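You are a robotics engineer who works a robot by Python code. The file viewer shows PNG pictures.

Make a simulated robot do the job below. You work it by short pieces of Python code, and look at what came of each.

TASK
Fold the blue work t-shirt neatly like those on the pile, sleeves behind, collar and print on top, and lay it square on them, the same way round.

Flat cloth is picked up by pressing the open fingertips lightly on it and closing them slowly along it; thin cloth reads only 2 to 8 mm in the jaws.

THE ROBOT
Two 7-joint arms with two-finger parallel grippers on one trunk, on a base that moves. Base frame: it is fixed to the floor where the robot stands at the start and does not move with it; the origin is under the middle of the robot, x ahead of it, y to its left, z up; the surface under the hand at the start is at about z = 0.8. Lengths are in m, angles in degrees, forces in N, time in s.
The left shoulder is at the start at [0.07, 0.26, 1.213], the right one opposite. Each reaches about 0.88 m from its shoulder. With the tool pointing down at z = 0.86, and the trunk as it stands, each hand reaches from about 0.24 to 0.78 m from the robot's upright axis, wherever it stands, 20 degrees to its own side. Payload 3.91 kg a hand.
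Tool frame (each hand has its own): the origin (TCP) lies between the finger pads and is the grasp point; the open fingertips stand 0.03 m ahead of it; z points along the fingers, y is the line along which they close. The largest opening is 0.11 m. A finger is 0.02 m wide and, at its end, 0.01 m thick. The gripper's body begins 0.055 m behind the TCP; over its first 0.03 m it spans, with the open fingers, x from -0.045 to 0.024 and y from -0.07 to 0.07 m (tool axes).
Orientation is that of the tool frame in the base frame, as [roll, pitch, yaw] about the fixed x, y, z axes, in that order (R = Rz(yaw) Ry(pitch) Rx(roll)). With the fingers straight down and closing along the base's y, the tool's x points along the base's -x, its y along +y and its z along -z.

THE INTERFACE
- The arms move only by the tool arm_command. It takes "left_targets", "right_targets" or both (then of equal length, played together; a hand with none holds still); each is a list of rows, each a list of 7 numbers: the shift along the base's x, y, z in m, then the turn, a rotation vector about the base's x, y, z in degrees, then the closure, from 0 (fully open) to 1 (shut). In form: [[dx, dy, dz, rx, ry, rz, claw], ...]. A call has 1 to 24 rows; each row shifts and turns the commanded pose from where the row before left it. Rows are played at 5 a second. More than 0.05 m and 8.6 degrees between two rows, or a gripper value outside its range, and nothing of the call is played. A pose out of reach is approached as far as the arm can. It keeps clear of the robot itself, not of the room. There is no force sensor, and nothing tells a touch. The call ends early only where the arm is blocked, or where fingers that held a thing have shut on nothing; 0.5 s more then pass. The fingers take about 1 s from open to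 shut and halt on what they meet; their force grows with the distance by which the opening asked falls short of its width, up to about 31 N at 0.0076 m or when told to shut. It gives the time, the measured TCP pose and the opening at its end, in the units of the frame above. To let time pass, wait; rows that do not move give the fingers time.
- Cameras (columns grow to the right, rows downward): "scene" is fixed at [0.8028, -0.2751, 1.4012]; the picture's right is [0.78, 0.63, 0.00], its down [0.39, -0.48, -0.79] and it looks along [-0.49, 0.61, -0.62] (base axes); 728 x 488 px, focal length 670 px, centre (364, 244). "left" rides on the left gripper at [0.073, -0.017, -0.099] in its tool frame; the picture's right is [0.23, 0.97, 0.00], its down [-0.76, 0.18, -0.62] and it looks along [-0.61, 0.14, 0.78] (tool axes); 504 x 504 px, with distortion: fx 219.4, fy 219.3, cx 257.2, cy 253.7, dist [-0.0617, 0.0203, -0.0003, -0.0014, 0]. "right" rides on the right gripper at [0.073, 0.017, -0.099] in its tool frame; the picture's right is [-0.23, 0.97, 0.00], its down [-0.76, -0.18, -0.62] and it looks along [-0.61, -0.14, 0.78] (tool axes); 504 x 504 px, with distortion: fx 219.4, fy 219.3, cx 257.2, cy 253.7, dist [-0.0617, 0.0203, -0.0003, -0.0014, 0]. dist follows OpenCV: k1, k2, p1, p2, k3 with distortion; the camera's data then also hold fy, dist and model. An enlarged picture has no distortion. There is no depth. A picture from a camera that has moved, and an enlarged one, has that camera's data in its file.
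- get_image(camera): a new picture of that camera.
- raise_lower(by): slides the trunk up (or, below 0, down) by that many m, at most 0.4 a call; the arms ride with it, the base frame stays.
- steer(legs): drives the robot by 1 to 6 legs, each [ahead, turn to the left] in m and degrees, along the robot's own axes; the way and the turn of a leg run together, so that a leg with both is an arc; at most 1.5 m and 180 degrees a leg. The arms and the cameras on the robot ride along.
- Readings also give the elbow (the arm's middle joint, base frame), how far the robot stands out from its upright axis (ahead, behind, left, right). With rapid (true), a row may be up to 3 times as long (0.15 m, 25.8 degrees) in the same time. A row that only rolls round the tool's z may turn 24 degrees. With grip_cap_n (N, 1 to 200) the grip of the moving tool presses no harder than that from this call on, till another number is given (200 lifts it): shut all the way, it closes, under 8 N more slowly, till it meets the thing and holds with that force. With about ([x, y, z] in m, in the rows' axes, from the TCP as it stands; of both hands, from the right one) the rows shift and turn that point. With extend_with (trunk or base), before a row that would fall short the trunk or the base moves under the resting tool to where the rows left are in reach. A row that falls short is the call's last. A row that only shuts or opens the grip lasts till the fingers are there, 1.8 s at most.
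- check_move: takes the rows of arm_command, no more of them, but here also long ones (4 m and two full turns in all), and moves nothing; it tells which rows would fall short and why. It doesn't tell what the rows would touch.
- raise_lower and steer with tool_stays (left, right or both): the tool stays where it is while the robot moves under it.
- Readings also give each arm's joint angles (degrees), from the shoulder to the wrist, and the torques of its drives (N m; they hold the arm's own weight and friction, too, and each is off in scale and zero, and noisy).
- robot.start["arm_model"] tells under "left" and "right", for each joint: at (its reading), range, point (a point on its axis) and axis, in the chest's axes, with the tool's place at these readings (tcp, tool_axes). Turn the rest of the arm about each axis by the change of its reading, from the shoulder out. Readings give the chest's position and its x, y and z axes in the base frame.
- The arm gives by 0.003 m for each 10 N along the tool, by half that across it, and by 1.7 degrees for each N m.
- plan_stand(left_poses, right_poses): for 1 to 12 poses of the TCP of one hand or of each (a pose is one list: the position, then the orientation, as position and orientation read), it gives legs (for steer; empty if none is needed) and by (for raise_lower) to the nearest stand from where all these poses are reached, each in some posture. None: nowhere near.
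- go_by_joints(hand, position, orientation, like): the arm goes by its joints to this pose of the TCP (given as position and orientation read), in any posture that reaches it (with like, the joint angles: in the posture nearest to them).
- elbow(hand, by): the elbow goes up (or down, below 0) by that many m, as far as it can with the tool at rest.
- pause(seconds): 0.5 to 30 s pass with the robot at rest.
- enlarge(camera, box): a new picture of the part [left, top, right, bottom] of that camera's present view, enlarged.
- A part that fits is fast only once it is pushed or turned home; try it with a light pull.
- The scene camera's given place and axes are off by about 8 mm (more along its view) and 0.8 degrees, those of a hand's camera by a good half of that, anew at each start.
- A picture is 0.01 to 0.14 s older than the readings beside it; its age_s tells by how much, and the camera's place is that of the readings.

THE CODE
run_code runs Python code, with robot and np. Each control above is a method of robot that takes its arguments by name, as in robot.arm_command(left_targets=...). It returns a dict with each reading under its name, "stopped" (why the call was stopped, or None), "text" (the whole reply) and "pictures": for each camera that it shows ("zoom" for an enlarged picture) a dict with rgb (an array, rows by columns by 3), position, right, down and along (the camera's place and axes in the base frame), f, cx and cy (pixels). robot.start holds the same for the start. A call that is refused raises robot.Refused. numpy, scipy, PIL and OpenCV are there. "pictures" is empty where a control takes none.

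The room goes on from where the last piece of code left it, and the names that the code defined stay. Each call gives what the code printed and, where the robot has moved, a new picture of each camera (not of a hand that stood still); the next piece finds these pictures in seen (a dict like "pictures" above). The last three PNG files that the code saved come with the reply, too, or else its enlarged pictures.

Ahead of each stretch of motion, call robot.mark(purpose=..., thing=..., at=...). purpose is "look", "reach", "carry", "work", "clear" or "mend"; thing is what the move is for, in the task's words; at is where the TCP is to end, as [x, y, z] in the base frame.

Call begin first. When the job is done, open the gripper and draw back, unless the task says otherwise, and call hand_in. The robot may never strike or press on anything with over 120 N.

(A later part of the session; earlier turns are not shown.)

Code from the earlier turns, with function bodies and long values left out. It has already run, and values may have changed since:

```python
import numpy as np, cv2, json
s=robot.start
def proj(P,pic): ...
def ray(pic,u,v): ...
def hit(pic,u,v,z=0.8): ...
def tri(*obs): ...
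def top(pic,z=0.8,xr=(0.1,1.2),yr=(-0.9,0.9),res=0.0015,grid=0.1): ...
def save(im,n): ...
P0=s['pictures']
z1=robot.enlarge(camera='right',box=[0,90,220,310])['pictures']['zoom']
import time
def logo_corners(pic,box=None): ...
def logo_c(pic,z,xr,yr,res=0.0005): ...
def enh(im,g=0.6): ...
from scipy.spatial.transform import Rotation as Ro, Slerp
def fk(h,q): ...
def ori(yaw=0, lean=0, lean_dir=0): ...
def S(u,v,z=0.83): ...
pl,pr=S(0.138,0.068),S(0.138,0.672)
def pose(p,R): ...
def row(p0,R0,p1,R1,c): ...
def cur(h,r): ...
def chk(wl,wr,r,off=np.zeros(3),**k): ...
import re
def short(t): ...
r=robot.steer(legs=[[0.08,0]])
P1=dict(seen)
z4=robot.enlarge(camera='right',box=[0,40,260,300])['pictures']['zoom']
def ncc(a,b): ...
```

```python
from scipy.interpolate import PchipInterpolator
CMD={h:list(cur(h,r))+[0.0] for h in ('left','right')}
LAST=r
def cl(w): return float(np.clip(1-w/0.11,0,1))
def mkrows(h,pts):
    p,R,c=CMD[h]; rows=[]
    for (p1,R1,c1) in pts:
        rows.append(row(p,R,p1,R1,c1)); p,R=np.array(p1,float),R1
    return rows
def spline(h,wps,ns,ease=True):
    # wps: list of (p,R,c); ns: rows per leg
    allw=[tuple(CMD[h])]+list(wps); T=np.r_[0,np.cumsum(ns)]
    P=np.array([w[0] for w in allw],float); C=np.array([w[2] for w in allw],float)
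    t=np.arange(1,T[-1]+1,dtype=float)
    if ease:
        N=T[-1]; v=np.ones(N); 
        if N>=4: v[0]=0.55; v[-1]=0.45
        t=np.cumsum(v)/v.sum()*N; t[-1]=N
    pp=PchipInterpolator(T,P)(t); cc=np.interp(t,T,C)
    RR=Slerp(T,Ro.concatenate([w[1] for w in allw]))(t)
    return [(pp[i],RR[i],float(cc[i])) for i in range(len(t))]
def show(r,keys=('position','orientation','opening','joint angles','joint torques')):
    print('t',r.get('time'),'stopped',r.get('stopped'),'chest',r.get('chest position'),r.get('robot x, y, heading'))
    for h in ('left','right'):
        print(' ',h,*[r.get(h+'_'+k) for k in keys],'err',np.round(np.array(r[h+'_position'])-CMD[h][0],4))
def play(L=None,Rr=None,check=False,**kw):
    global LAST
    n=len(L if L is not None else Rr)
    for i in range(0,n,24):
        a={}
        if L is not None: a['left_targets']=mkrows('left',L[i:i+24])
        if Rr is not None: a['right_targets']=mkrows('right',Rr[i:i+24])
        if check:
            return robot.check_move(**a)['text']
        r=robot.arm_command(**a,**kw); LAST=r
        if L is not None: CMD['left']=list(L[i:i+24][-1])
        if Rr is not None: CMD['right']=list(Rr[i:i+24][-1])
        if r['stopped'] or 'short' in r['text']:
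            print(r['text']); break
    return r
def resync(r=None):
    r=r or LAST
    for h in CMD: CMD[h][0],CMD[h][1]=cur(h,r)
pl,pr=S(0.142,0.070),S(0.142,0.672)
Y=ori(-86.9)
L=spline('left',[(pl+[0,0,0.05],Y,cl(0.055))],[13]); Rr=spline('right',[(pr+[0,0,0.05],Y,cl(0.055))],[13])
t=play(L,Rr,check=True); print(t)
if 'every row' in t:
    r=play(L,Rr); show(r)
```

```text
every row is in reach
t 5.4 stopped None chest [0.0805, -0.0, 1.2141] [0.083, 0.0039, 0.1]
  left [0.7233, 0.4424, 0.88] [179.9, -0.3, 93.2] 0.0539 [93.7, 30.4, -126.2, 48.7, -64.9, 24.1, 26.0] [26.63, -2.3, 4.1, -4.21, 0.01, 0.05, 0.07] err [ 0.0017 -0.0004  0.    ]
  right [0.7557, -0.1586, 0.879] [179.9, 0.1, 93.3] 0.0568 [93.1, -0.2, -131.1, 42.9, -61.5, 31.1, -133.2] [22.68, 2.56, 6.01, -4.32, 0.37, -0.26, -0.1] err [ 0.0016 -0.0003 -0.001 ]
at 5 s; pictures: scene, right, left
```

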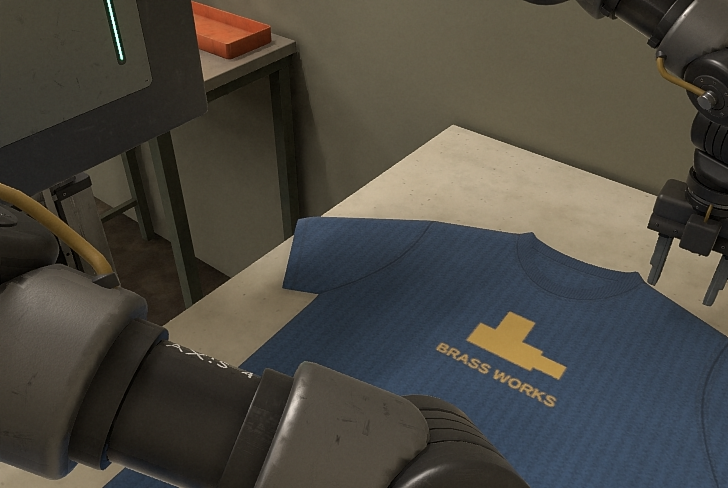

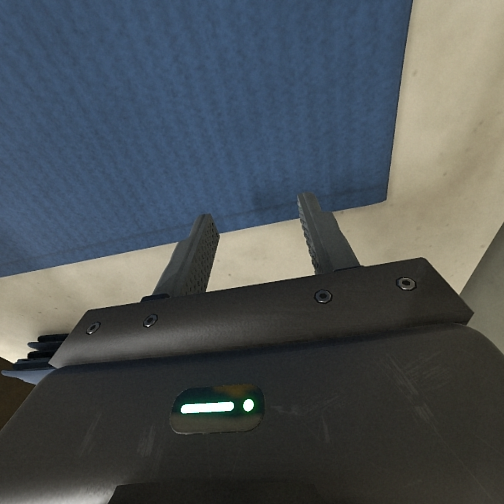

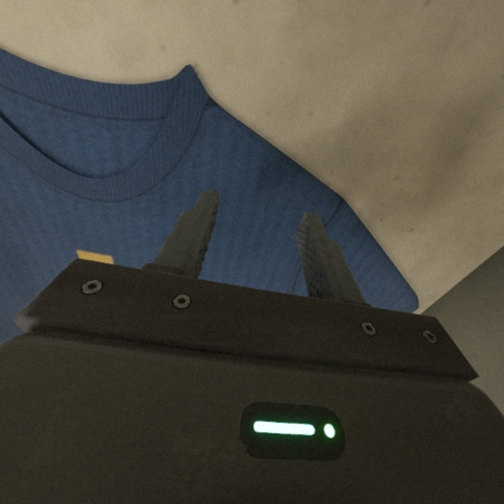

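```python
P2=dict(seen)
def marks(im,pts,xr,yr,res,col=(255,0,0)):
    for p in pts: cv2.circle(im,(int((yr[1]-p[1])/res),int((xr[1]-p[0])/res)),3,col,-1)
    return im
xr,yr=(0.55,0.92),(0.3,0.6)
a=marks(top(P2['left'],0.801,xr,yr,0.0005,0.05),[pl,pl+[0.03,0,0],pl-[0.03,0,0]],xr,yr,0.0005)
yr=(-0.3,0.0)
b=marks(top(P2['right'],0.801,xr,yr,0.0005,0.05),[pr,pr+[0.03,0,0],pr-[0.03,0,0]],xr,yr,0.0005)
save(enh(np.hstack([a,b]),0.8),'a.png')
zl=robot.enlarge(camera='left',box=[150,30,370,250])['pictures']['zoom']
zr=robot.enlarge(camera='right',box=[180,100,420,340])['pictures']['zoom']
save(np.hstack([enh(zl['rgb']),enh(zr['rgb'])]),'b.png')
for i in range(4):
    g=robot.get_image(camera='scene'); print(g.get('left_joint torques'),g.get('right_joint torques'),g.get('time'))
```

```text
None None None
None None None
None None None
None None None
at 5 s; pictures: a.png, b.png
```

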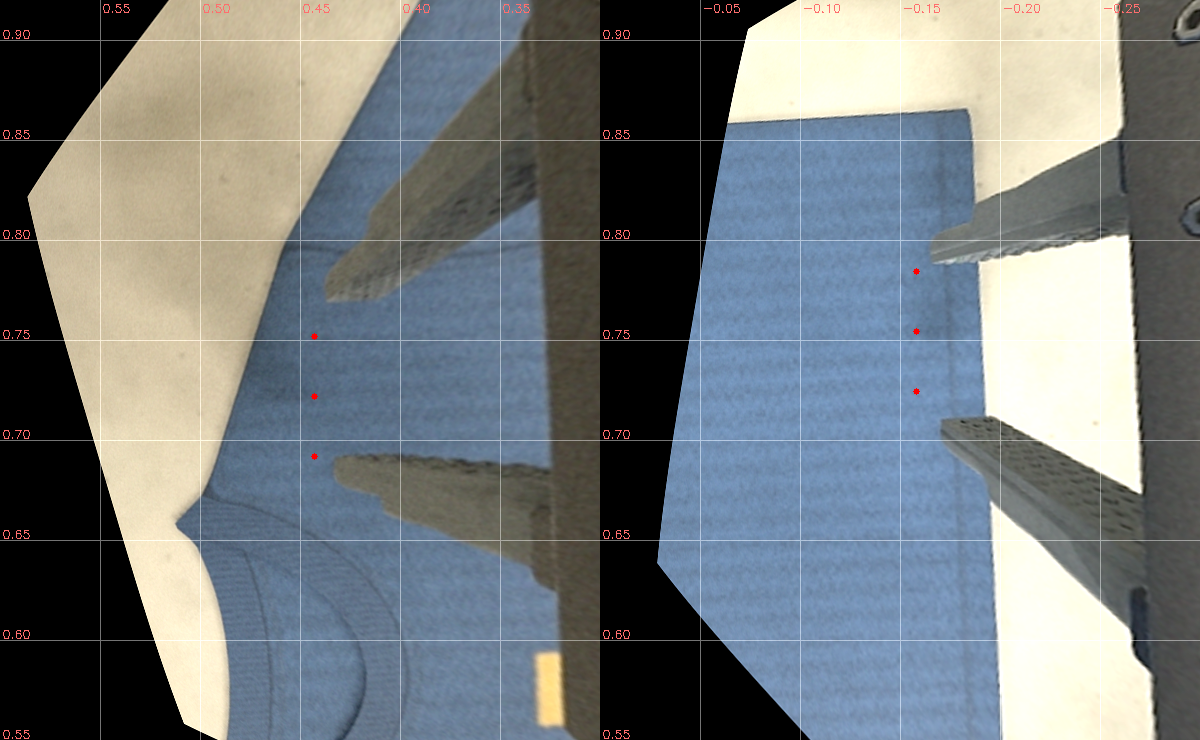

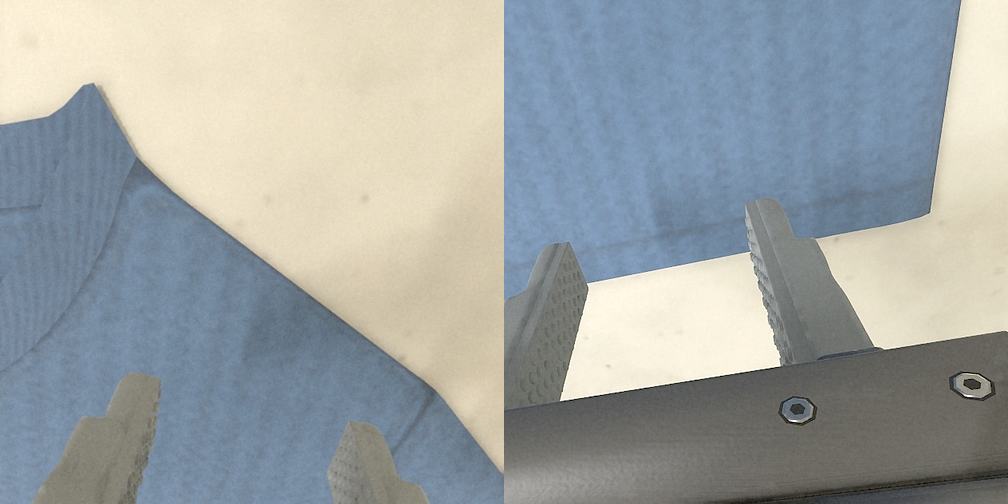

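```python
pl=np.array([0.722,0.446,0.83]); pr=np.array([0.755,-0.162,0.83])
def both(pL,pR,RL,RR,c,n,**k):
    cL,cR=(c if isinstance(c,tuple) else (c,c))
    return play(spline('left',[(pL,RL,cL)],[n]),spline('right',[(pR,RR,cR)],[n]),**k)
r=both(pl+[0,0,0.004],pr+[0,0,0.004],Y,Y,cl(0.055),4); show(r)
r=both(pl+[0,0,0.000],pr+[0,0,0.000],Y,Y,cl(0.055),2); show(r)
```

```text
t 6.8 stopped None chest [0.0806, 0.0003, 1.2142] [0.083, 0.0039, 0.1]
  left [0.7234, 0.4459, 0.8333] [179.9, -0.3, 93.2] 0.0539 [87.8, 28.3, -126.7, 42.7, -60.9, 25.0, 24.9] [26.14, -1.53, 3.32, -4.31, -0.01, 0.21, -0.03] err [ 0.0014 -0.0001 -0.0007]
  right [0.7568, -0.1623, 0.8332] [-180.0, 0.1, 93.3] 0.0539 [87.6, -2.3, -134.9, 36.3, -57.6, 32.8, -133.9] [22.01, 1.46, 4.58, -4.72, 0.32, -0.2, -0.1] err [ 0.0018 -0.0003 -0.0008]
t 7.4 stopped None chest [0.0793, -0.0002, 1.2143] [0.083, 0.0039, 0.1]
  left [0.7233, 0.446, 0.8327] [179.8, -0.2, 93.3] 0.0539 [87.5, 28.1, -126.9, 42.1, -60.7, 25.3, 24.7] [22.76, -1.97, 2.59, -4.1, 0.11, 0.2, 0.05] err [0.0013 0.     0.0027]
  right [0.7565, -0.1624, 0.8326] [179.9, 0.1, 93.3] 0.0539 [87.3, -2.6, -135.2, 35.7, -57.4, 33.0, -133.9] [19.35, 1.02, 4.06, -4.31, 0.53, 0.08, -0.12] err [ 0.0015 -0.0004  0.0026]
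at 7 s; pictures: scene, right, left
```

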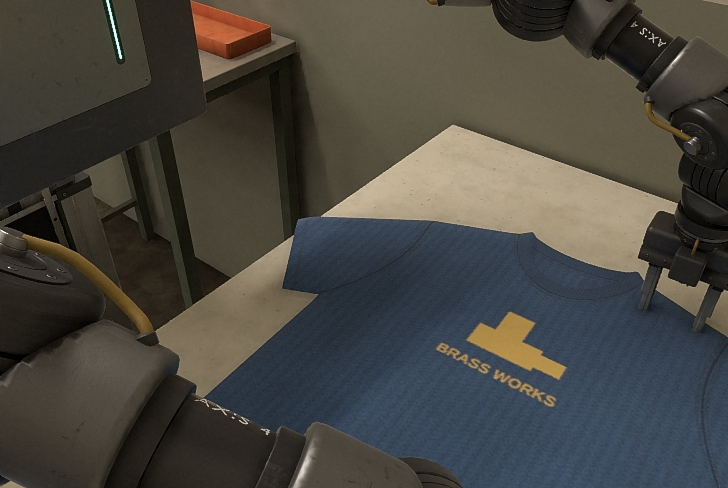

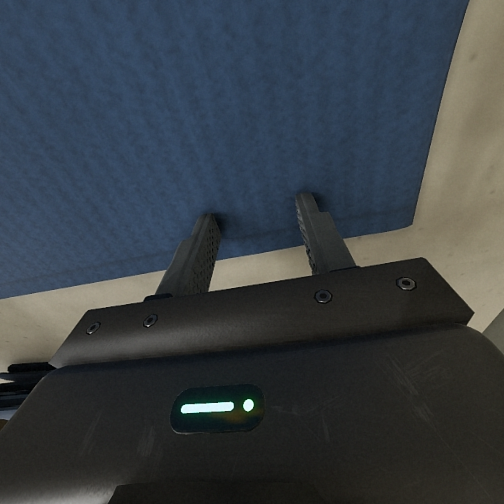

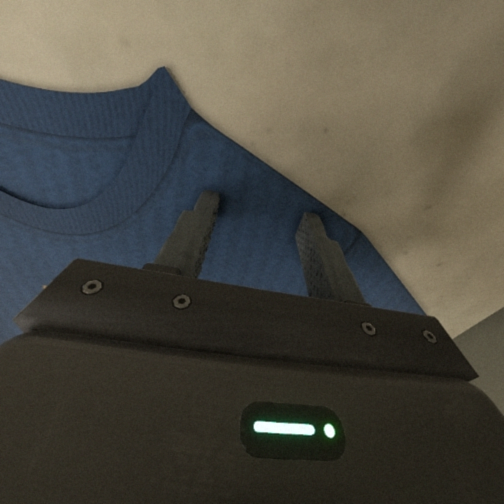

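```python
def closing(h,w0,w1=0.012,step=0.0055,dp=np.zeros(3)):
    p,R,c=CMD[h]; n=max(1,int(round((w0-w1)/step))); out=[]
    for i in range(1,n+1):
        w=w0+(w1-w0)*i/n; out.append((p+dp*(w0-w)/w0,R,cl(w)))
    out.append((p+dp,R,1.0)); return out
r=play(closing('left',0.055),closing('right',0.055)); show(r)
```

```text
t 16.2 stopped None chest [0.0788, 0.0, 1.2142] [0.083, 0.0039, 0.1]
  left [0.7232, 0.4456, 0.8328] [179.7, -0.1, 92.9] 0.0044 [87.5, 28.1, -126.9, 42.1, -60.6, 25.4, 24.4] [23.77, -1.51, 3.17, -5.11, 0.18, -0.19, 0.11] err [ 0.0012 -0.0004  0.0028]
  right [0.7564, -0.1621, 0.8326] [179.8, -0.5, 93.3] 0.0037 [87.3, -2.1, -134.7, 36.2, -57.1, 32.8, -133.9] [18.81, 2.91, 3.36, -4.25, 0.3, -0.76, -0.15] err [ 0.0014 -0.0001  0.0026]
at 16 s; pictures: scene, right, left
```

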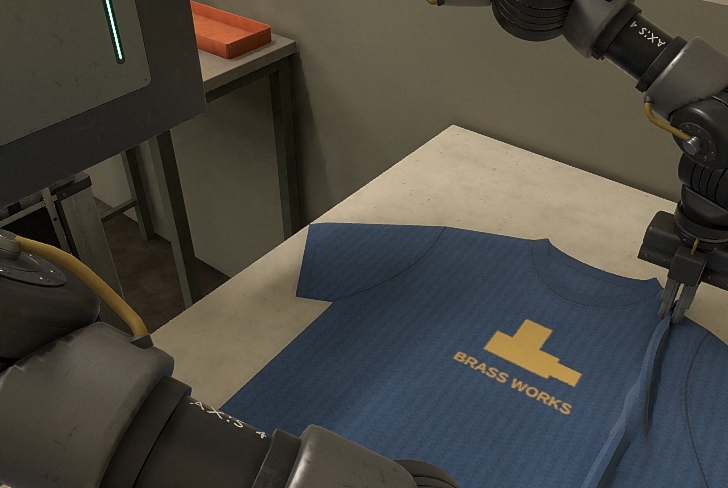

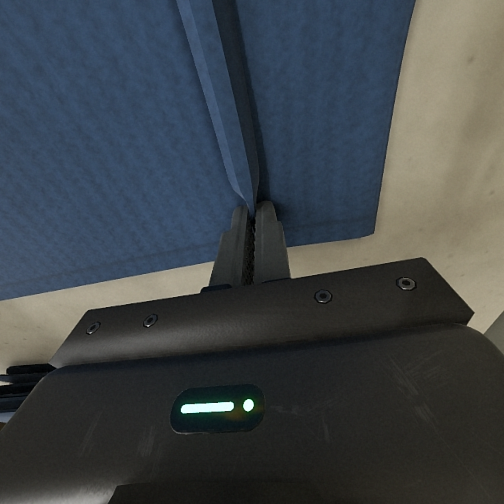

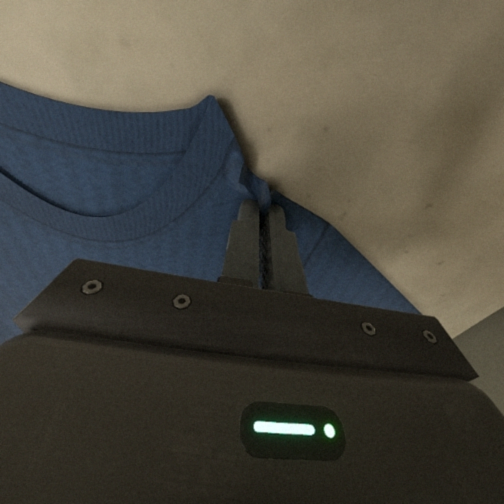

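```python
robot.mark(purpose='work',thing='blue work t-shirt: lift by the fold line and lay it face down with the first side folded in',at=[0.32,0.446,0.84])
r=robot.raise_lower(by=0.12); LAST=r; resync(r); show(r)
```

```text
t 18.2 stopped None chest [0.0814, 0.0002, 1.3331] [0.083, 0.0039, 0.1]
  left [0.7241, 0.4455, 0.9489] [179.9, -0.2, 92.9] 0.0042 [86.6, 28.3, -124.0, 41.1, -62.5, 23.6, 22.5] [26.92, -0.58, 3.31, -4.25, -0.14, 0.02, 0.0] err [0. 0. 0.]
  right [0.7572, -0.1618, 0.9478] [179.9, -0.5, 93.3] 0.0037 [86.7, -2.1, -133.2, 35.1, -58.4, 31.9, -135.5] [22.95, 2.38, 4.35, -4.95, 0.12, -0.24, -0.12] err [0. 0. 0.]
at 19 s; pictures: scene, right, left
```

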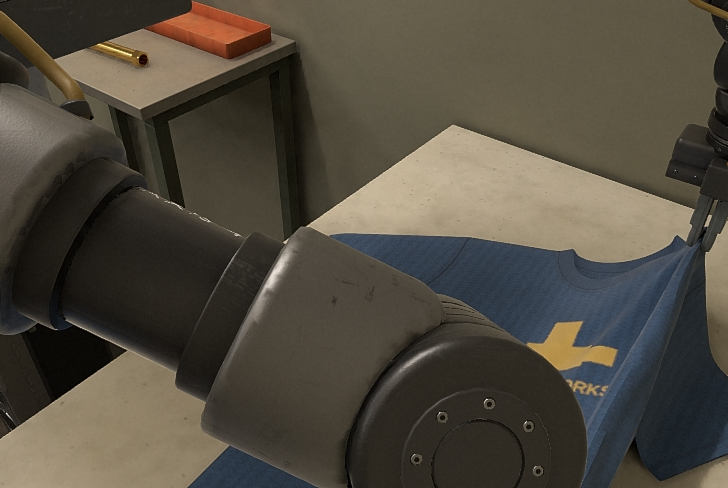

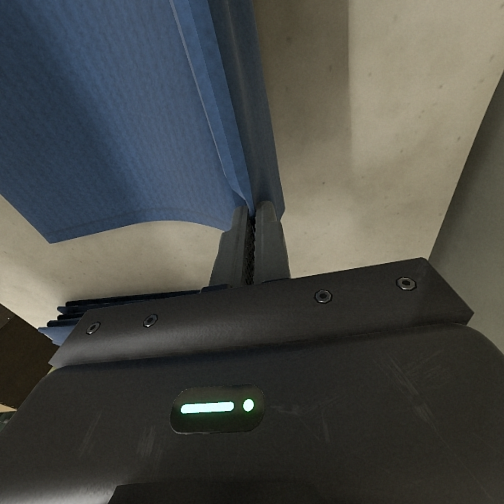

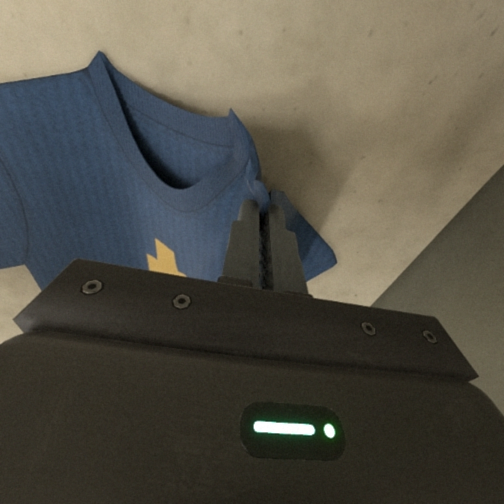

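```python
show(LAST)
zr=robot.enlarge(camera='right',box=[30,60,330,360])['pictures']['zoom']
zl=robot.enlarge(camera='left',box=[60,20,360,320])['pictures']['zoom']
save(np.hstack([enh(zl['rgb'],0.8),enh(zr['rgb'],0.8)]),'b.png')
def tipP(tip,R): return np.array(tip,float)-0.03*R.as_matrix()[:,2]
dLR=np.array([0.033,-0.608,0])
def pair(xc,ztip,lean,yl=0.446,stretch=0.0):
    R=ori(-86.9,lean,3.1)
    tl=np.array([xc-dLR[0]/2,yl+stretch/2,ztip]); tr=tl+dLR-[0,stretch,0]
    return (tipP(tl,R),R),(tipP(tr,R),R)
way=[pair(0.76,1.12,15),pair(0.84,1.36,45),pair(0.80,1.30,42),pair(0.6,1.09,32),pair(0.45,0.93,25),pair(0.33,0.812,22)]
print(short(chk([w[0] for w in way],[w[1] for w in way],LAST)))
```

```text
t 18.2 stopped None chest [0.0814, 0.0002, 1.3331] [0.083, 0.0039, 0.1]
  left [0.7241, 0.4455, 0.9489] [179.9, -0.2, 92.9] 0.0042 [86.6, 28.3, -124.0, 41.1, -62.5, 23.6, 22.5] [26.92, -0.58, 3.31, -4.25, -0.14, 0.02, 0.0] err [0. 0. 0.]
  right [0.7572, -0.1618, 0.9478] [179.9, -0.5, 93.3] 0.0037 [86.7, -2.1, -133.2, 35.1, -58.4, 31.9, -135.5] [22.95, 2.38, 4.35, -4.95, 0.12, -0.24, -0.12] err [0. 0. 0.]
right hand would fall short: row 6 (row 6: joint 3, 5 at its end ; short by 0.082 m and 1.0 degrees; another posture of the arm reaches the last pose)
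at 19 s; pictures: scene, b.png
```

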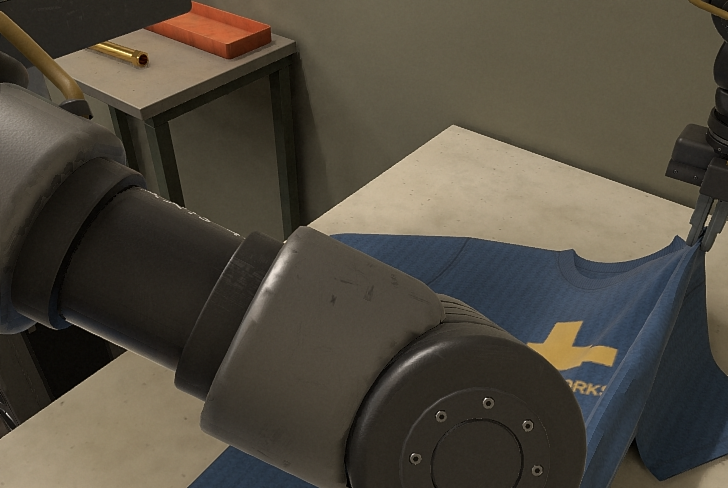

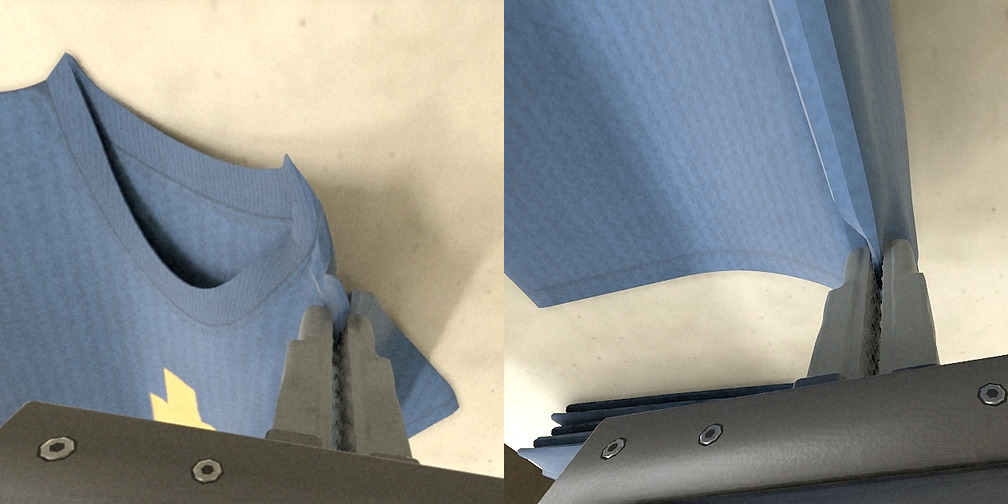

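```python
for xe in (0.32,0.34,0.36):
  for ln in (0,10,15,22):
    way=[pair(0.76,1.12,15),pair(0.85,1.36,45),pair(0.80,1.30,42),pair(0.6,1.09,30),pair(0.46,0.93,(30+ln)/2),pair(xe,0.812,ln)]
    print(xe,ln,short(chk([w[0] for w in way],[w[1] for w in way],LAST)))
```

```text
0.32 0 every row is in reach
0.32 10 every row is in reach
0.32 15 every row is in reach
0.32 22 right hand would fall short: row 6 (row 6: joint 3, 5 at its end ; short by 0.092 m and 1.0 degrees; another posture of the arm reaches the last pose)
0.34 0 every row is in reach
0.34 10 every row is in reach
0.34 15 every row is in reach
0.34 22 right hand would fall short: row 6 (row 6: joint 3, 5 at its end ; short by 0.063 m and 1.0 degrees; another posture of the arm reaches the last pose)
0.36 0 every row is in reach
0.36 10 every row is in reach
0.36 15 every row is in reach
0.36 22 every row is in reach
at 19 s; pictures: scene
```

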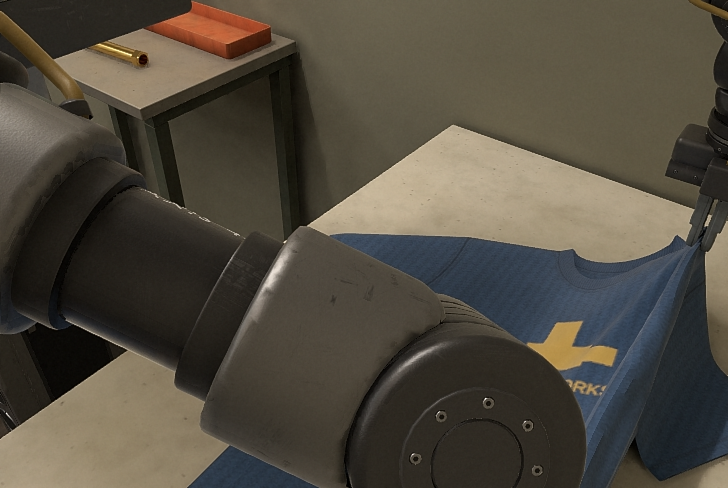

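```python
def pairpath(way,ns,c=1.0):
    return spline('left',[(w[0][0],w[0][1],c) for w in way],ns),spline('right',[(w[1][0],w[1][1],c) for w in way],ns)
L,Rr=pairpath([pair(0.775,1.13,18),pair(0.845,1.345,45)],[7,10])
t=play(L,Rr,check=True); print(t)
if 'every row' in t:
    r=play(L,Rr); show(r)
```

```text
every row is in reach
t 23.0 stopped None chest [0.0811, -0.0002, 1.3322] [0.083, 0.0039, 0.1]
  left [0.8072, 0.4449, 1.3664] [135.1, 0.3, 93.0] 0.004 [124.8, 42.9, -110.7, 68.3, -62.5, 1.2, 29.8] [22.48, -7.57, 7.05, -4.13, 1.39, -0.63, 0.09] err [-0.0001  0.      0.0002]
  right [0.8405, -0.1638, 1.3672] [135.1, 0.0, 93.0] 0.0037 [124.3, 13.0, -115.2, 65.3, -59.0, 2.8, -127.0] [19.99, 3.13, 9.09, -5.38, 1.37, -1.31, -0.09] err [ 0.0002 -0.0007  0.001 ]
at 23 s; pictures: scene, right, left
```

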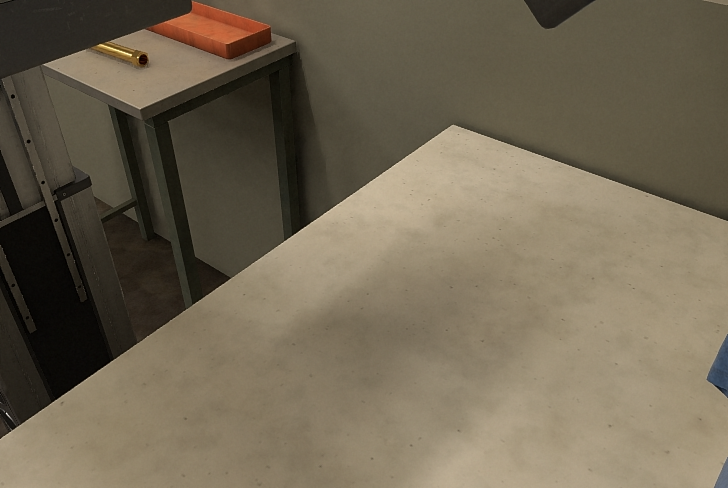

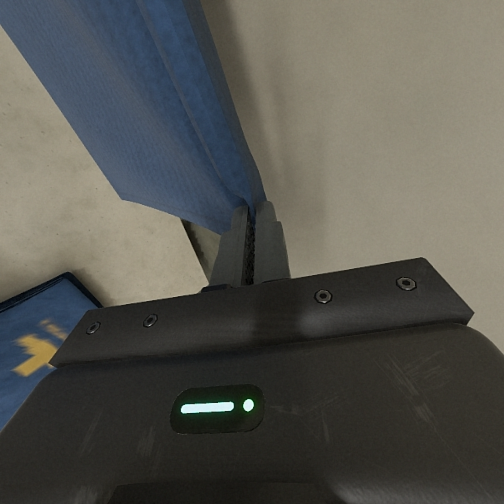

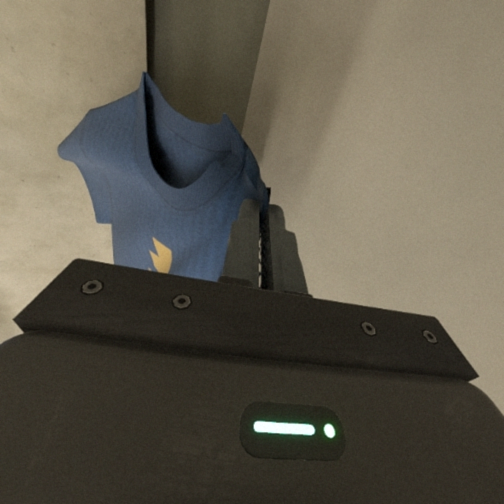

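```python
P3=dict(seen)
zl=robot.enlarge(camera='left',box=[30,50,290,310])['pictures']['zoom']
zs=robot.enlarge(camera='scene',box=[560,320,728,488])['pictures']['zoom']
zr=robot.enlarge(camera='right',box=[0,0,300,300])['pictures']['zoom']
save(np.hstack([enh(zl['rgb'],0.8),enh(zr['rgb'],0.8)]),'b.png'); save(enh(zs['rgb'],0.8),'a.png')
print('tip',tri((P3['scene'],708,378),(P3['left'],58,152)))
print('low',tri((P3['scene'],708,378),(P3['left'],97,222)))
for z in (0.8,0.83,0.86): print(z,hit(P3['left'],58,152,z),hit(P3['scene'],708,378,z))
for z in (0.95,0.98,1.0): print(z,hit(P3['right'],122,198,z))
```

```text
tip (array([0.79266202, 0.3238428 , 0.84790235]), [0.002288670022102683, 0.0022886700221029415])
low (array([0.80556854, 0.2155717 , 0.95073522]), [0.013108348457143607, 0.013108348457143544])
0.8 [0.80108997 0.30817874 0.8       ] [0.7893271  0.37518728 0.8       ]
0.83 [0.79724787 0.3180964  0.83      ] [0.7899994  0.34273782 0.83      ]
0.86 [0.79340578 0.32801406 0.86      ] [0.7906717  0.31028835 0.86      ]
0.95 [ 0.85423841 -0.20446308  0.95      ]
0.98 [ 0.84969156 -0.19778994  0.98      ]
1.0 [ 0.84666032 -0.19334118  1.        ]
at 25 s; pictures: b.png, a.png
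```

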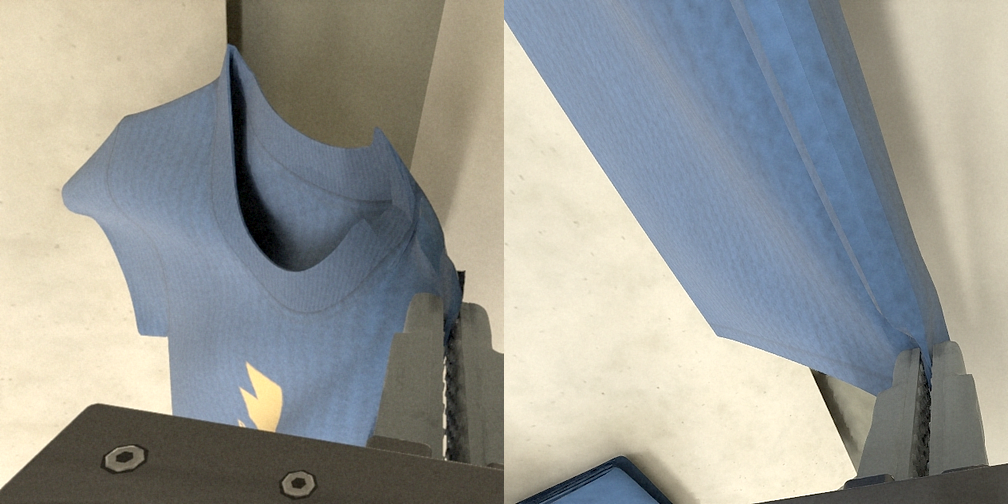

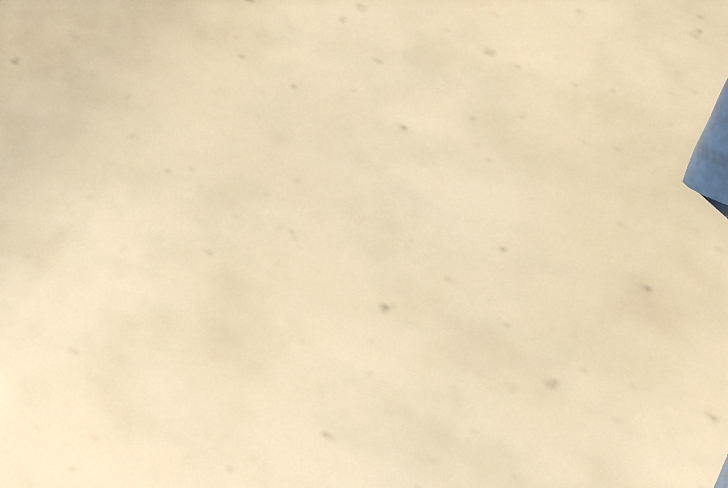

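```python
def sim2d(xz,mu=0.4,damp=1.0,curl=6.0,B=2e-4,L=0.5,N=26,T_extra=0.8,tau=0.13):
    # xz: hand rows (0.2 s each), z above the table
    ds=L/(N-1); sarr=np.arange(N)*ds
    w=np.where(sarr<0.37,1.0,np.interp(sarr,[0.37,L],[0.36,0.06])); m=w*ds
    k0=np.where(sarr>0.38,-curl,0.0)[1:-1]*ds
    p=np.stack([np.full(N,xz[0][0]),xz[0][1]-sarr],1); v=np.zeros_like(p)
    dt=5e-4; ks=4000*np.minimum(w[1:],w[:-1])*0.9; pre=1.5
    tt=np.arange(len(xz))*0.2; xz=np.array(xz); h=xz[0].copy(); h1=h.copy(); out=[]
    for it in range(int((pre+tt[-1]+T_extra)/dt)):
        t=it*dt-pre
        a=np.array([np.interp(t,tt,xz[:,0]),np.interp(t,tt,xz[:,1])]); h1+=(a-h1)*dt/(tau*0.6); h+=(h1-h)*dt/(tau*0.6)
        e=p[1:]-p[:-1]; l=np.hypot(e[:,0],e[:,1]); u=e/l[:,None]
        ft=(ks*(l-ds)+0.6*np.minimum(w[1:],w[:-1])*((v[1:]-v[:-1])*u).sum(1))[:,None]*u
        F=np.zeros_like(p); F[:-1]+=ft; F[1:]-=ft; F[:,1]-=9.81*m
        ang=np.arctan2(u[:-1,0]*u[1:,1]-u[:-1,1]*u[1:,0],(u[:-1]*u[1:]).sum(1))
        M=B*w[1:-1]*(ang-k0)/ds; n=np.stack([-u[:,1],u[:,0]],1)/l[:,None]
        F[2:]-=M[:,None]*n[1:]; F[:-2]-=M[:,None]*n[:-1]; F[1:-1]+=M[:,None]*(n[1:]+n[:-1])
        v+=F/m[:,None]*dt; v*=1-(damp if t>0 else 8)*dt
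        c=(p[:,1]+v[:,1]*dt<0); dv=np.where(c,-(p[:,1]/dt+v[:,1]),0); v[:,1]+=dv
        v[:,0]-=np.sign(v[:,0])*np.minimum(np.abs(v[:,0]),mu*dv)
        p+=v*dt; p[0]=h; v[0]=0
        if it%400==0 and t>=-0.01: out.append(p.copy())
    return out
def lay_tail(x,z,xe=0.33,ze=0.015,n=13):
    return [(x+(xe-x)*i/n, z+(ze-z)*i/n) for i in range(1,n+1)]
A=[(0.845,0.545),(0.865,0.545),(0.895,0.54),(0.92,0.53),(0.91,0.515),(0.875,0.49),(0.835,0.465),(0.79,0.44),(0.745,0.41)]; A+=lay_tail(*A[-1])
Bq=[(0.845,0.545),(0.86,0.54),(0.88,0.53),(0.90,0.52),(0.915,0.51),(0.92,0.505),(0.91,0.495),(0.885,0.485),(0.85,0.47),(0.81,0.45),(0.77,0.425),(0.73,0.395)]; Bq+=lay_tail(*Bq[-1],n=12)
Cq=[(0.845,0.545),(0.88,0.545),(0.92,0.535),(0.91,0.51),(0.87,0.475),(0.83,0.445),(0.79,0.42),(0.745,0.39)]; Cq+=lay_tail(*Cq[-1],n=12)
t0=time.time(); im=np.full((900,1200,3),255,np.uint8)
for i,tr in enumerate((A,Bq,Cq)):
    for j,(mu,dm,cu) in enumerate(((0.3,0.7,8),(0.5,3,8),(0.3,3,14))):
        o=sim2d(tr,mu,dm,cu)
        for k,p in enumerate(o):
            q=np.stack([(p[:,0]-0.28)*500+400*j,290+300*i-p[:,1]*500],1).astype(np.int32)
            cv2.polylines(im,[q],False,(255,0,0) if k==len(o)-1 else (0,0,200),1)
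        print(i,j,np.round(o[0][-1],3),np.round(o[-1][-1],3),round(o[-1][:,0].max(),3))
print(time.time()-t0); save(im,'a.png')
way=[pair(0.92,1.33,55),pair(0.80,1.24,45),pair(0.6,1.07,30),pair(0.46,0.93,22),pair(0.33,0.812,15)]
print(short(chk([w[0] for w in way],[w[1] for w in way],LAST)))
```

```text
0 0 [0.836 0.034] [0.83 0.  ] 0.83
0 1 [0.836 0.034] [0.834 0.   ] 0.834
0 2 [0.83  0.036] [0.831 0.   ] 0.831
1 0 [0.836 0.034] [0.72 0.  ] 0.766
1 1 [0.836 0.034] [ 0.834 -0.   ] 0.834
1 2 [0.83  0.036] [0.784 0.   ] 0.804
2 0 [0.836 0.034] [ 0.83 -0.  ] 0.83
2 1 [0.836 0.034] [0.834 0.   ] 0.834
2 2 [0.83  0.036] [0.831 0.   ] 0.831
7.02796196937561
every row is in reach
at 25 s; pictures: scene, a.png
```

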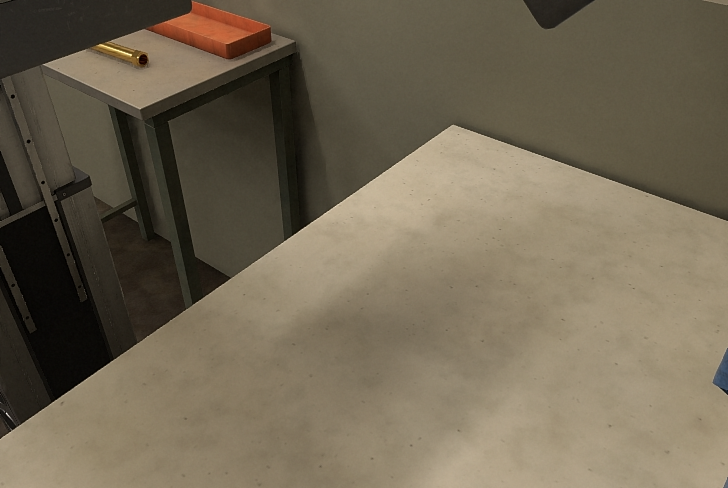

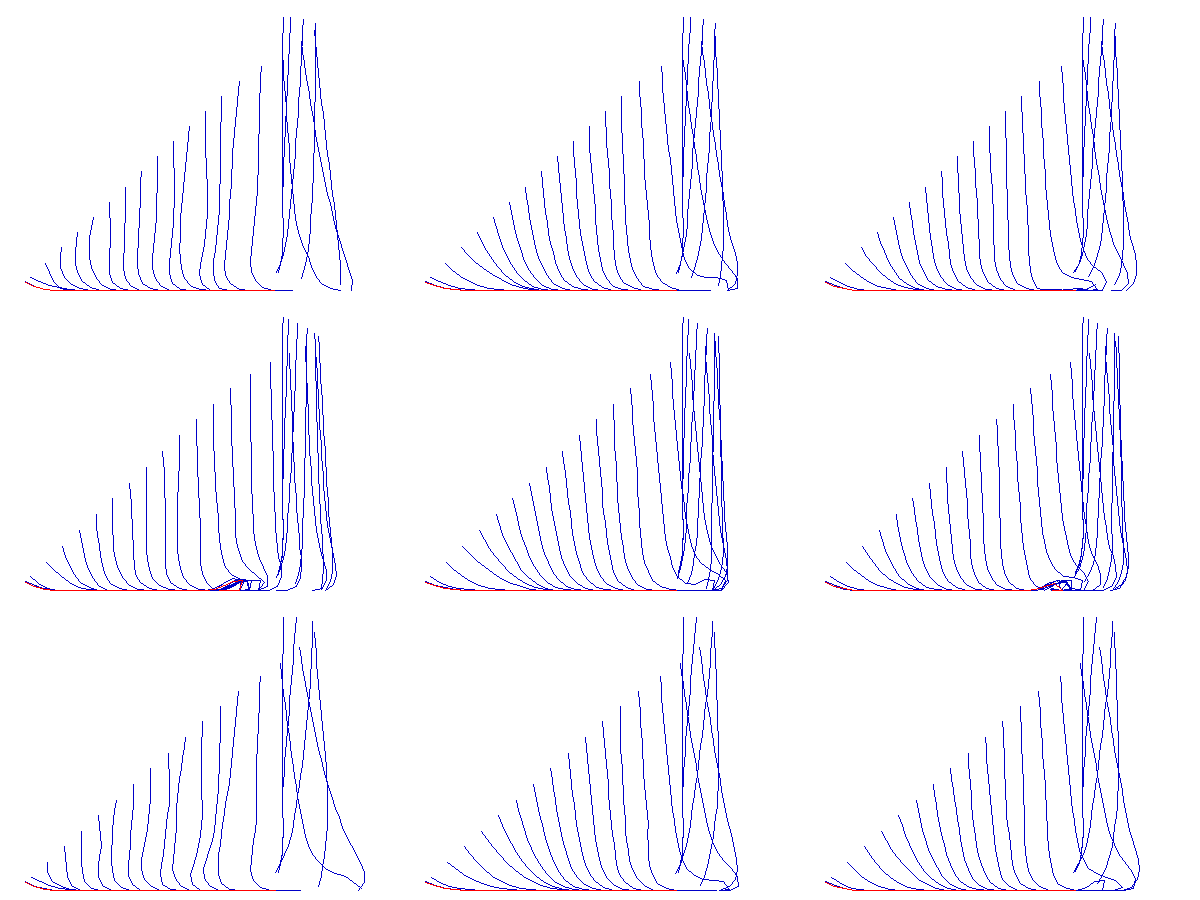

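```python
tr=[(0.878,1.343,48),(0.912,1.328,51),(0.905,1.302,51),(0.868,1.274,49),(0.829,1.248,47),(0.788,1.224,45),(0.747,1.199,43),(0.708,1.172,40)]
x0,z0,l0=tr[-1]; n=13; v=np.r_[np.ones(n-3),0.8,0.6,0.4]; f=np.cumsum(v)/v.sum()
for a in f: tr.append((x0+(0.33-x0)*a, z0+(0.813-z0)*a, l0+(15-l0)*min(1,a*1.05)))
W=[pair(*t) for t in tr]
L=[(w[0][0],w[0][1],1.0) for w in W]; Rr=[(w[1][0],w[1][1],1.0) for w in W]
print(np.round([np.linalg.norm(x[:3]) for x in mkrows('left',L)],4))
t=play(L,Rr,check=True); print(t)
if 'every row' in t and max(np.linalg.norm(x[:3]) for x in mkrows('left',L)+mkrows('right',Rr))<0.05:
    r=play(L,Rr); show(r)
```

```text
[0.0321 0.0367 0.0269 0.0454 0.0459 0.0465 0.047  0.0459 0.043  0.043
 0.043  0.043  0.043  0.0431 0.0431 0.0431 0.0431 0.0431 0.0345 0.0261
 0.0177]
every row is in reach
t 29.4 stopped None chest [0.0808, -0.0, 1.333] [0.083, 0.0039, 0.1]
  left [0.3056, 0.4463, 0.8425] [165.1, 0.2, 93.1] 0.004 [53.1, 81.4, -126.7, 125.9, -2.6, -43.3, 9.9] [5.03, 8.85, 2.25, 2.27, 0.38, 0.08, 0.08] err [-0.0001  0.0007  0.0005]
  right [0.3384, -0.1631, 0.8433] [164.8, 0.4, 93.0] 0.0035 [70.3, -4.4, -145.0, 130.3, -75.7, -58.9, -38.1] [12.48, 0.79, 5.27, 4.13, 0.02, -0.09, -0.18] err [-0.0003 -0.0007  0.0013]
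at 30 s; pictures: scene, right, left
```

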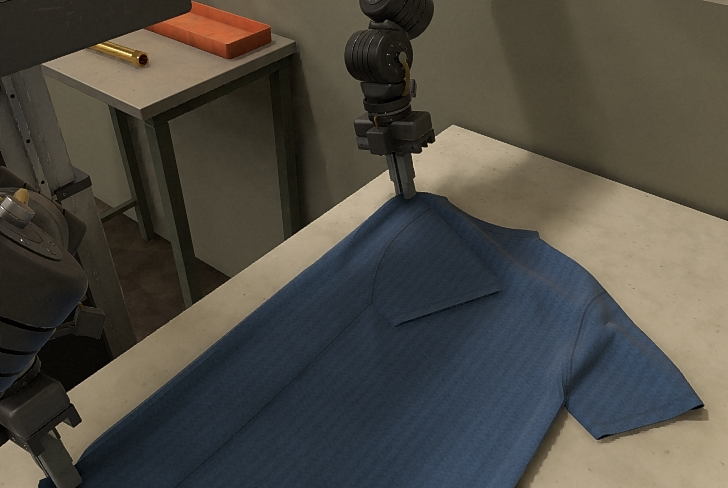

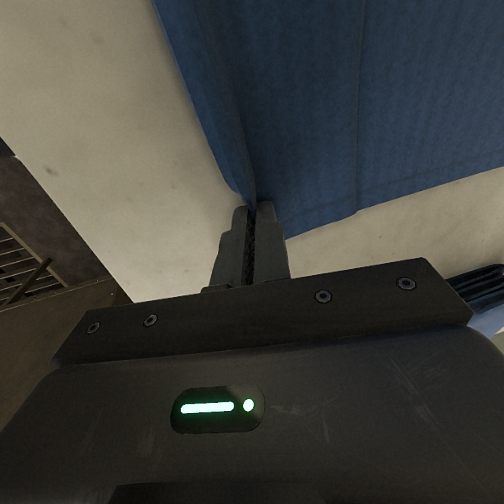

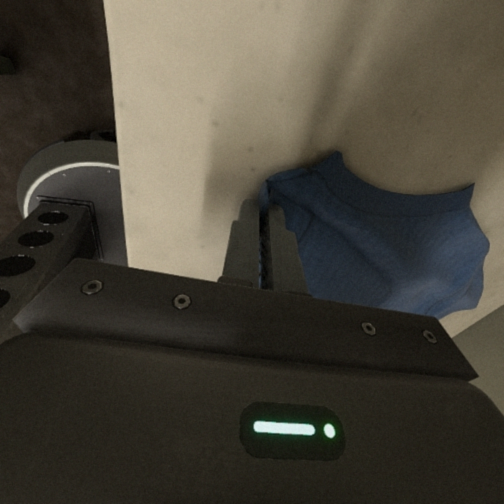

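```python
P4=dict(seen)
def hi(cam,box,n=None): return robot.enlarge(camera=cam,box=box)['pictures']['zoom']
zs=hi('scene',[330,160,728,460])
save(enh(top(P4['scene'],0.805,(0.2,0.92),(-0.25,0.6),0.0008,0.05),0.8),'a.png')
save(enh(zs['rgb'],0.8),'b.png')
save(enh(top(P4['right'],0.805,(0.2,0.75),(-0.3,0.1),0.0008,0.05),0.8),'c.png')
```

```text
at 30 s; pictures: a.png, b.png, c.png
```

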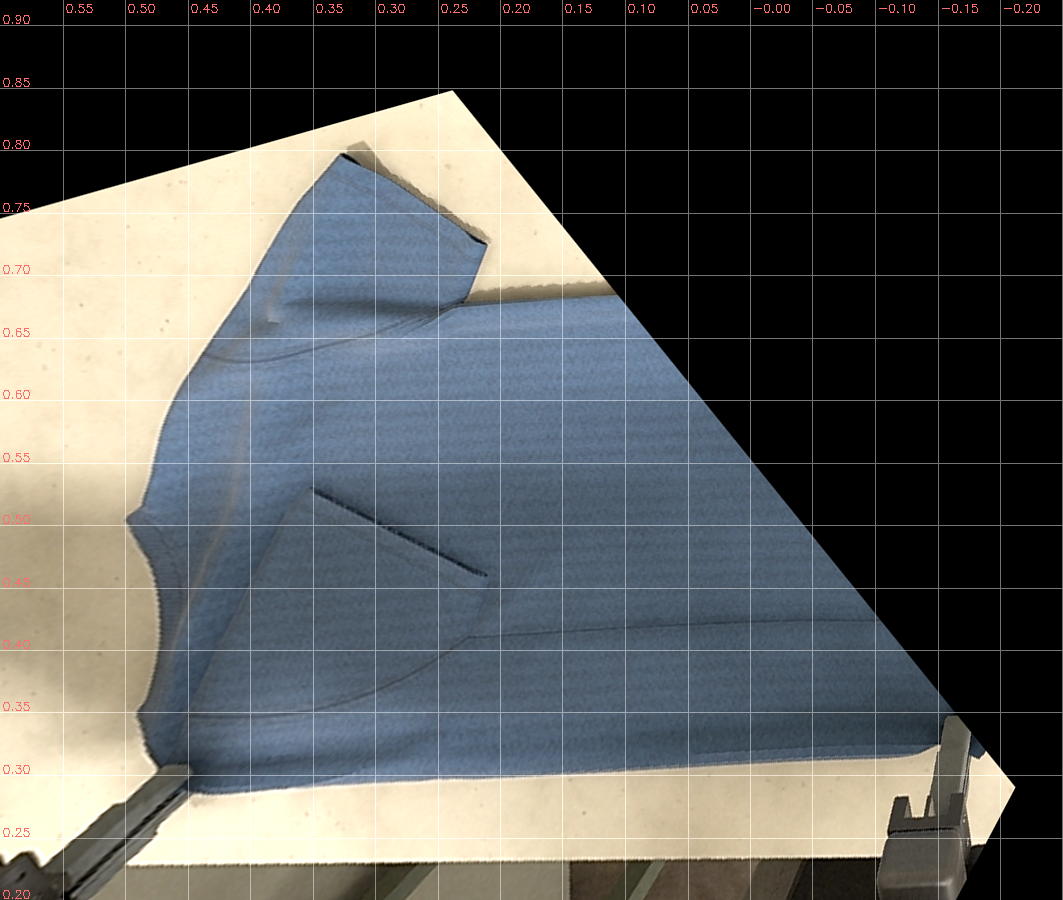

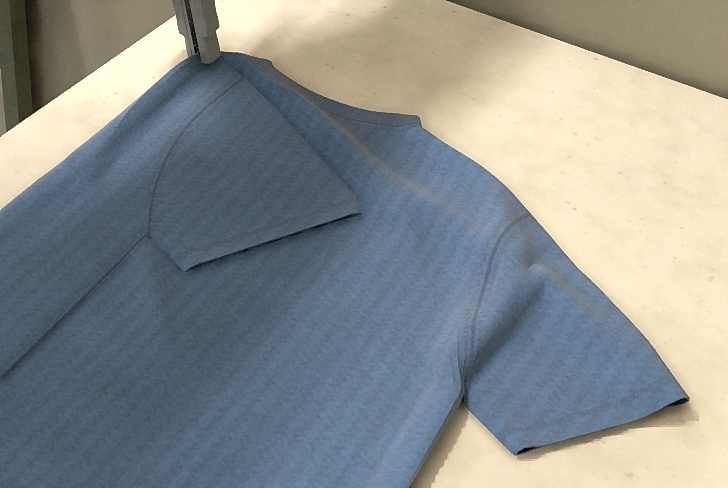

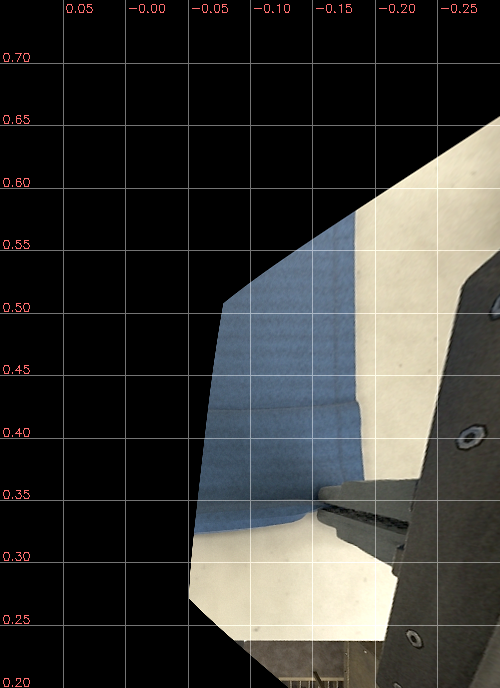

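```python
def rel(h,dx):
    p,R,c=CMD[h]
    return [(p+[-0.003,0,0.000],R,cl(0.014)),(p+[-0.008,0,0.002],R,cl(0.024)),(p+[-0.012,0,0.005],R,cl(0.032)),(p+[-0.015,0,0.013],R,cl(0.036)),(p+[-0.018,0,0.03],R,cl(0.036)),(p+[-0.018,0,0.055],R,cl(0.04))]
L=rel('left',0); Rr=rel('right',0)
t=play(L,Rr,check=True); print(t)
if 'every row' in t:
    robot.mark(purpose='clear',thing='blue work t-shirt, first fold',at=[float(x) for x in L[-1][0]])
    r=play(L,Rr); show(r)
    gl=np.array([0.752,0.31,0.83]); gr=np.array([0.687,-0.155,0.83])
    L=spline('left',[([0.42,0.41,0.99],ori(-86.9,10,3),cl(0.045)),(gl+[0,0,0.17],Y,cl(0.045))],[5,9])
    Rr=spline('right',[([0.43,-0.16,0.99],ori(-86.9,10,3),cl(0.045)),(gr+[0,0,0.17],Y,cl(0.045))],[5,9])
    t=play(L,Rr,check=True); print(t, max(np.linalg.norm(x[:3]) for x in mkrows('left',L)+mkrows('right',Rr)))
```

```text
right hand would fall short: row 5, 6 (row 5: joint 3, 5 at its end (1 is at the shoulder); short by 0.016 m and 0.0 degrees; another posture of the arm reaches the last pose; with extend_with the robot looks for a place from which the rows are in reach)
at 30 s; pictures: scene
```

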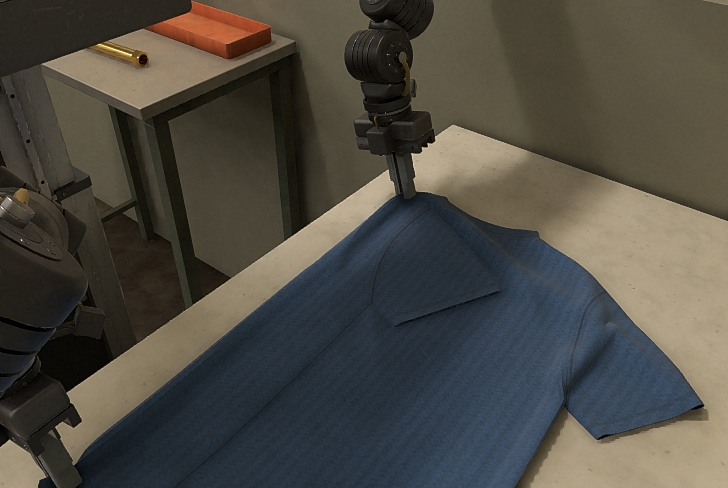

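```python
def rel(h):
    p,R,c=CMD[h]; o=lambda l: ori(-86.9,l,3.1)
    return [(p+[-0.003,0,0.000],o(15),cl(0.014)),(p+[-0.007,0,0.002],o(14),cl(0.024)),(p+[-0.010,0,0.005],o(12),cl(0.032)),(p+[-0.011,0,0.013],o(9),cl(0.036)),(p+[-0.010,0,0.03],o(5),cl(0.036)),(p+[-0.004,0,0.055],o(2),cl(0.04))]
L=rel('left'); Rr=rel('right')
gl=np.array([0.752,0.31,0.83]); gr=np.array([0.687,-0.155,0.83])
keep={h:list(CMD[h]) for h in CMD}
CMD['left']=list(L[-1]); CMD['right']=list(Rr[-1])
L2=spline('left',[([0.40,0.42,0.97],Y,cl(0.045)),(gl+[0,0,0.17],Y,cl(0.045))],[4,10])
R2=spline('right',[([0.43,-0.16,0.97],Y,cl(0.045)),(gr+[0,0,0.17],Y,cl(0.045))],[4,10])
CMD.update(keep)
def mx(L,Rr): 
    rows=(mkrows('left',L) if L else [])+(mkrows('right',Rr) if Rr else [])
    return round(max(np.linalg.norm(x[:3]) for x in rows),4), round(max(np.linalg.norm(x[3:6]) for x in rows),2)
t=play(L+L2,Rr+R2,check=True); print(t,mx(L+L2,Rr+R2))
if 'every row' in t and mx(L+L2,Rr+R2)[0]<0.05:
    robot.mark(purpose='clear',thing='blue work t-shirt, first fold',at=[float(x) for x in L[-1][0]])
    r=play(L,Rr); show(r)
    robot.mark(purpose='reach',thing='blue work t-shirt, far cuff and far hem corner',at=[float(x) for x in gl])
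    r=play(L2,R2); show(r)
```

```text
every row is in reach (np.float64(0.0467), np.float64(4.0))
t 31.3 stopped None chest [0.0802, -0.0002, 1.3331] [0.083, 0.0039, 0.1]
  left [0.3016, 0.4458, 0.8981] [178.2, 0.0, 93.3] 0.0405 [69.5, 83.3, -119.3, 132.4, -48.7, -34.1, 40.0] [5.78, 4.53, 3.62, 1.76, 0.33, 0.06, -0.11] err [-0.0001  0.0002  0.0011]
  right [0.3332, -0.1633, 0.8991] [178.0, 0.1, 93.0] 0.0396 [80.5, 5.8, -134.0, 137.8, -65.2, -40.4, -55.6] [13.83, 0.98, 6.05, 2.72, 0.34, -0.39, -0.16] err [-0.0015 -0.0009  0.0021]
t 34.8 stopped None chest [0.0803, 0.0006, 1.3336] [0.083, 0.0039, 0.1]
  left [0.7512, 0.3112, 1.0004] [-179.9, 0.2, 93.3] 0.0444 [90.1, 17.2, -115.8, 42.0, -72.2, 19.1, 31.0] [27.93, -2.3, 4.2, -3.5, 0.15, 0.02, 0.09] err [-0.0008  0.0012  0.0004]
  right [0.6865, -0.1553, 1.0017] [180.0, 0.3, 93.1] 0.0438 [98.4, 10.0, -125.5, 73.8, -59.3, 16.9, -117.2] [20.12, 1.46, 8.58, -3.22, 0.43, -0.05, -0.16] err [-0.0005 -0.0003  0.0017]
at 35 s; pictures: scene, right, left
```

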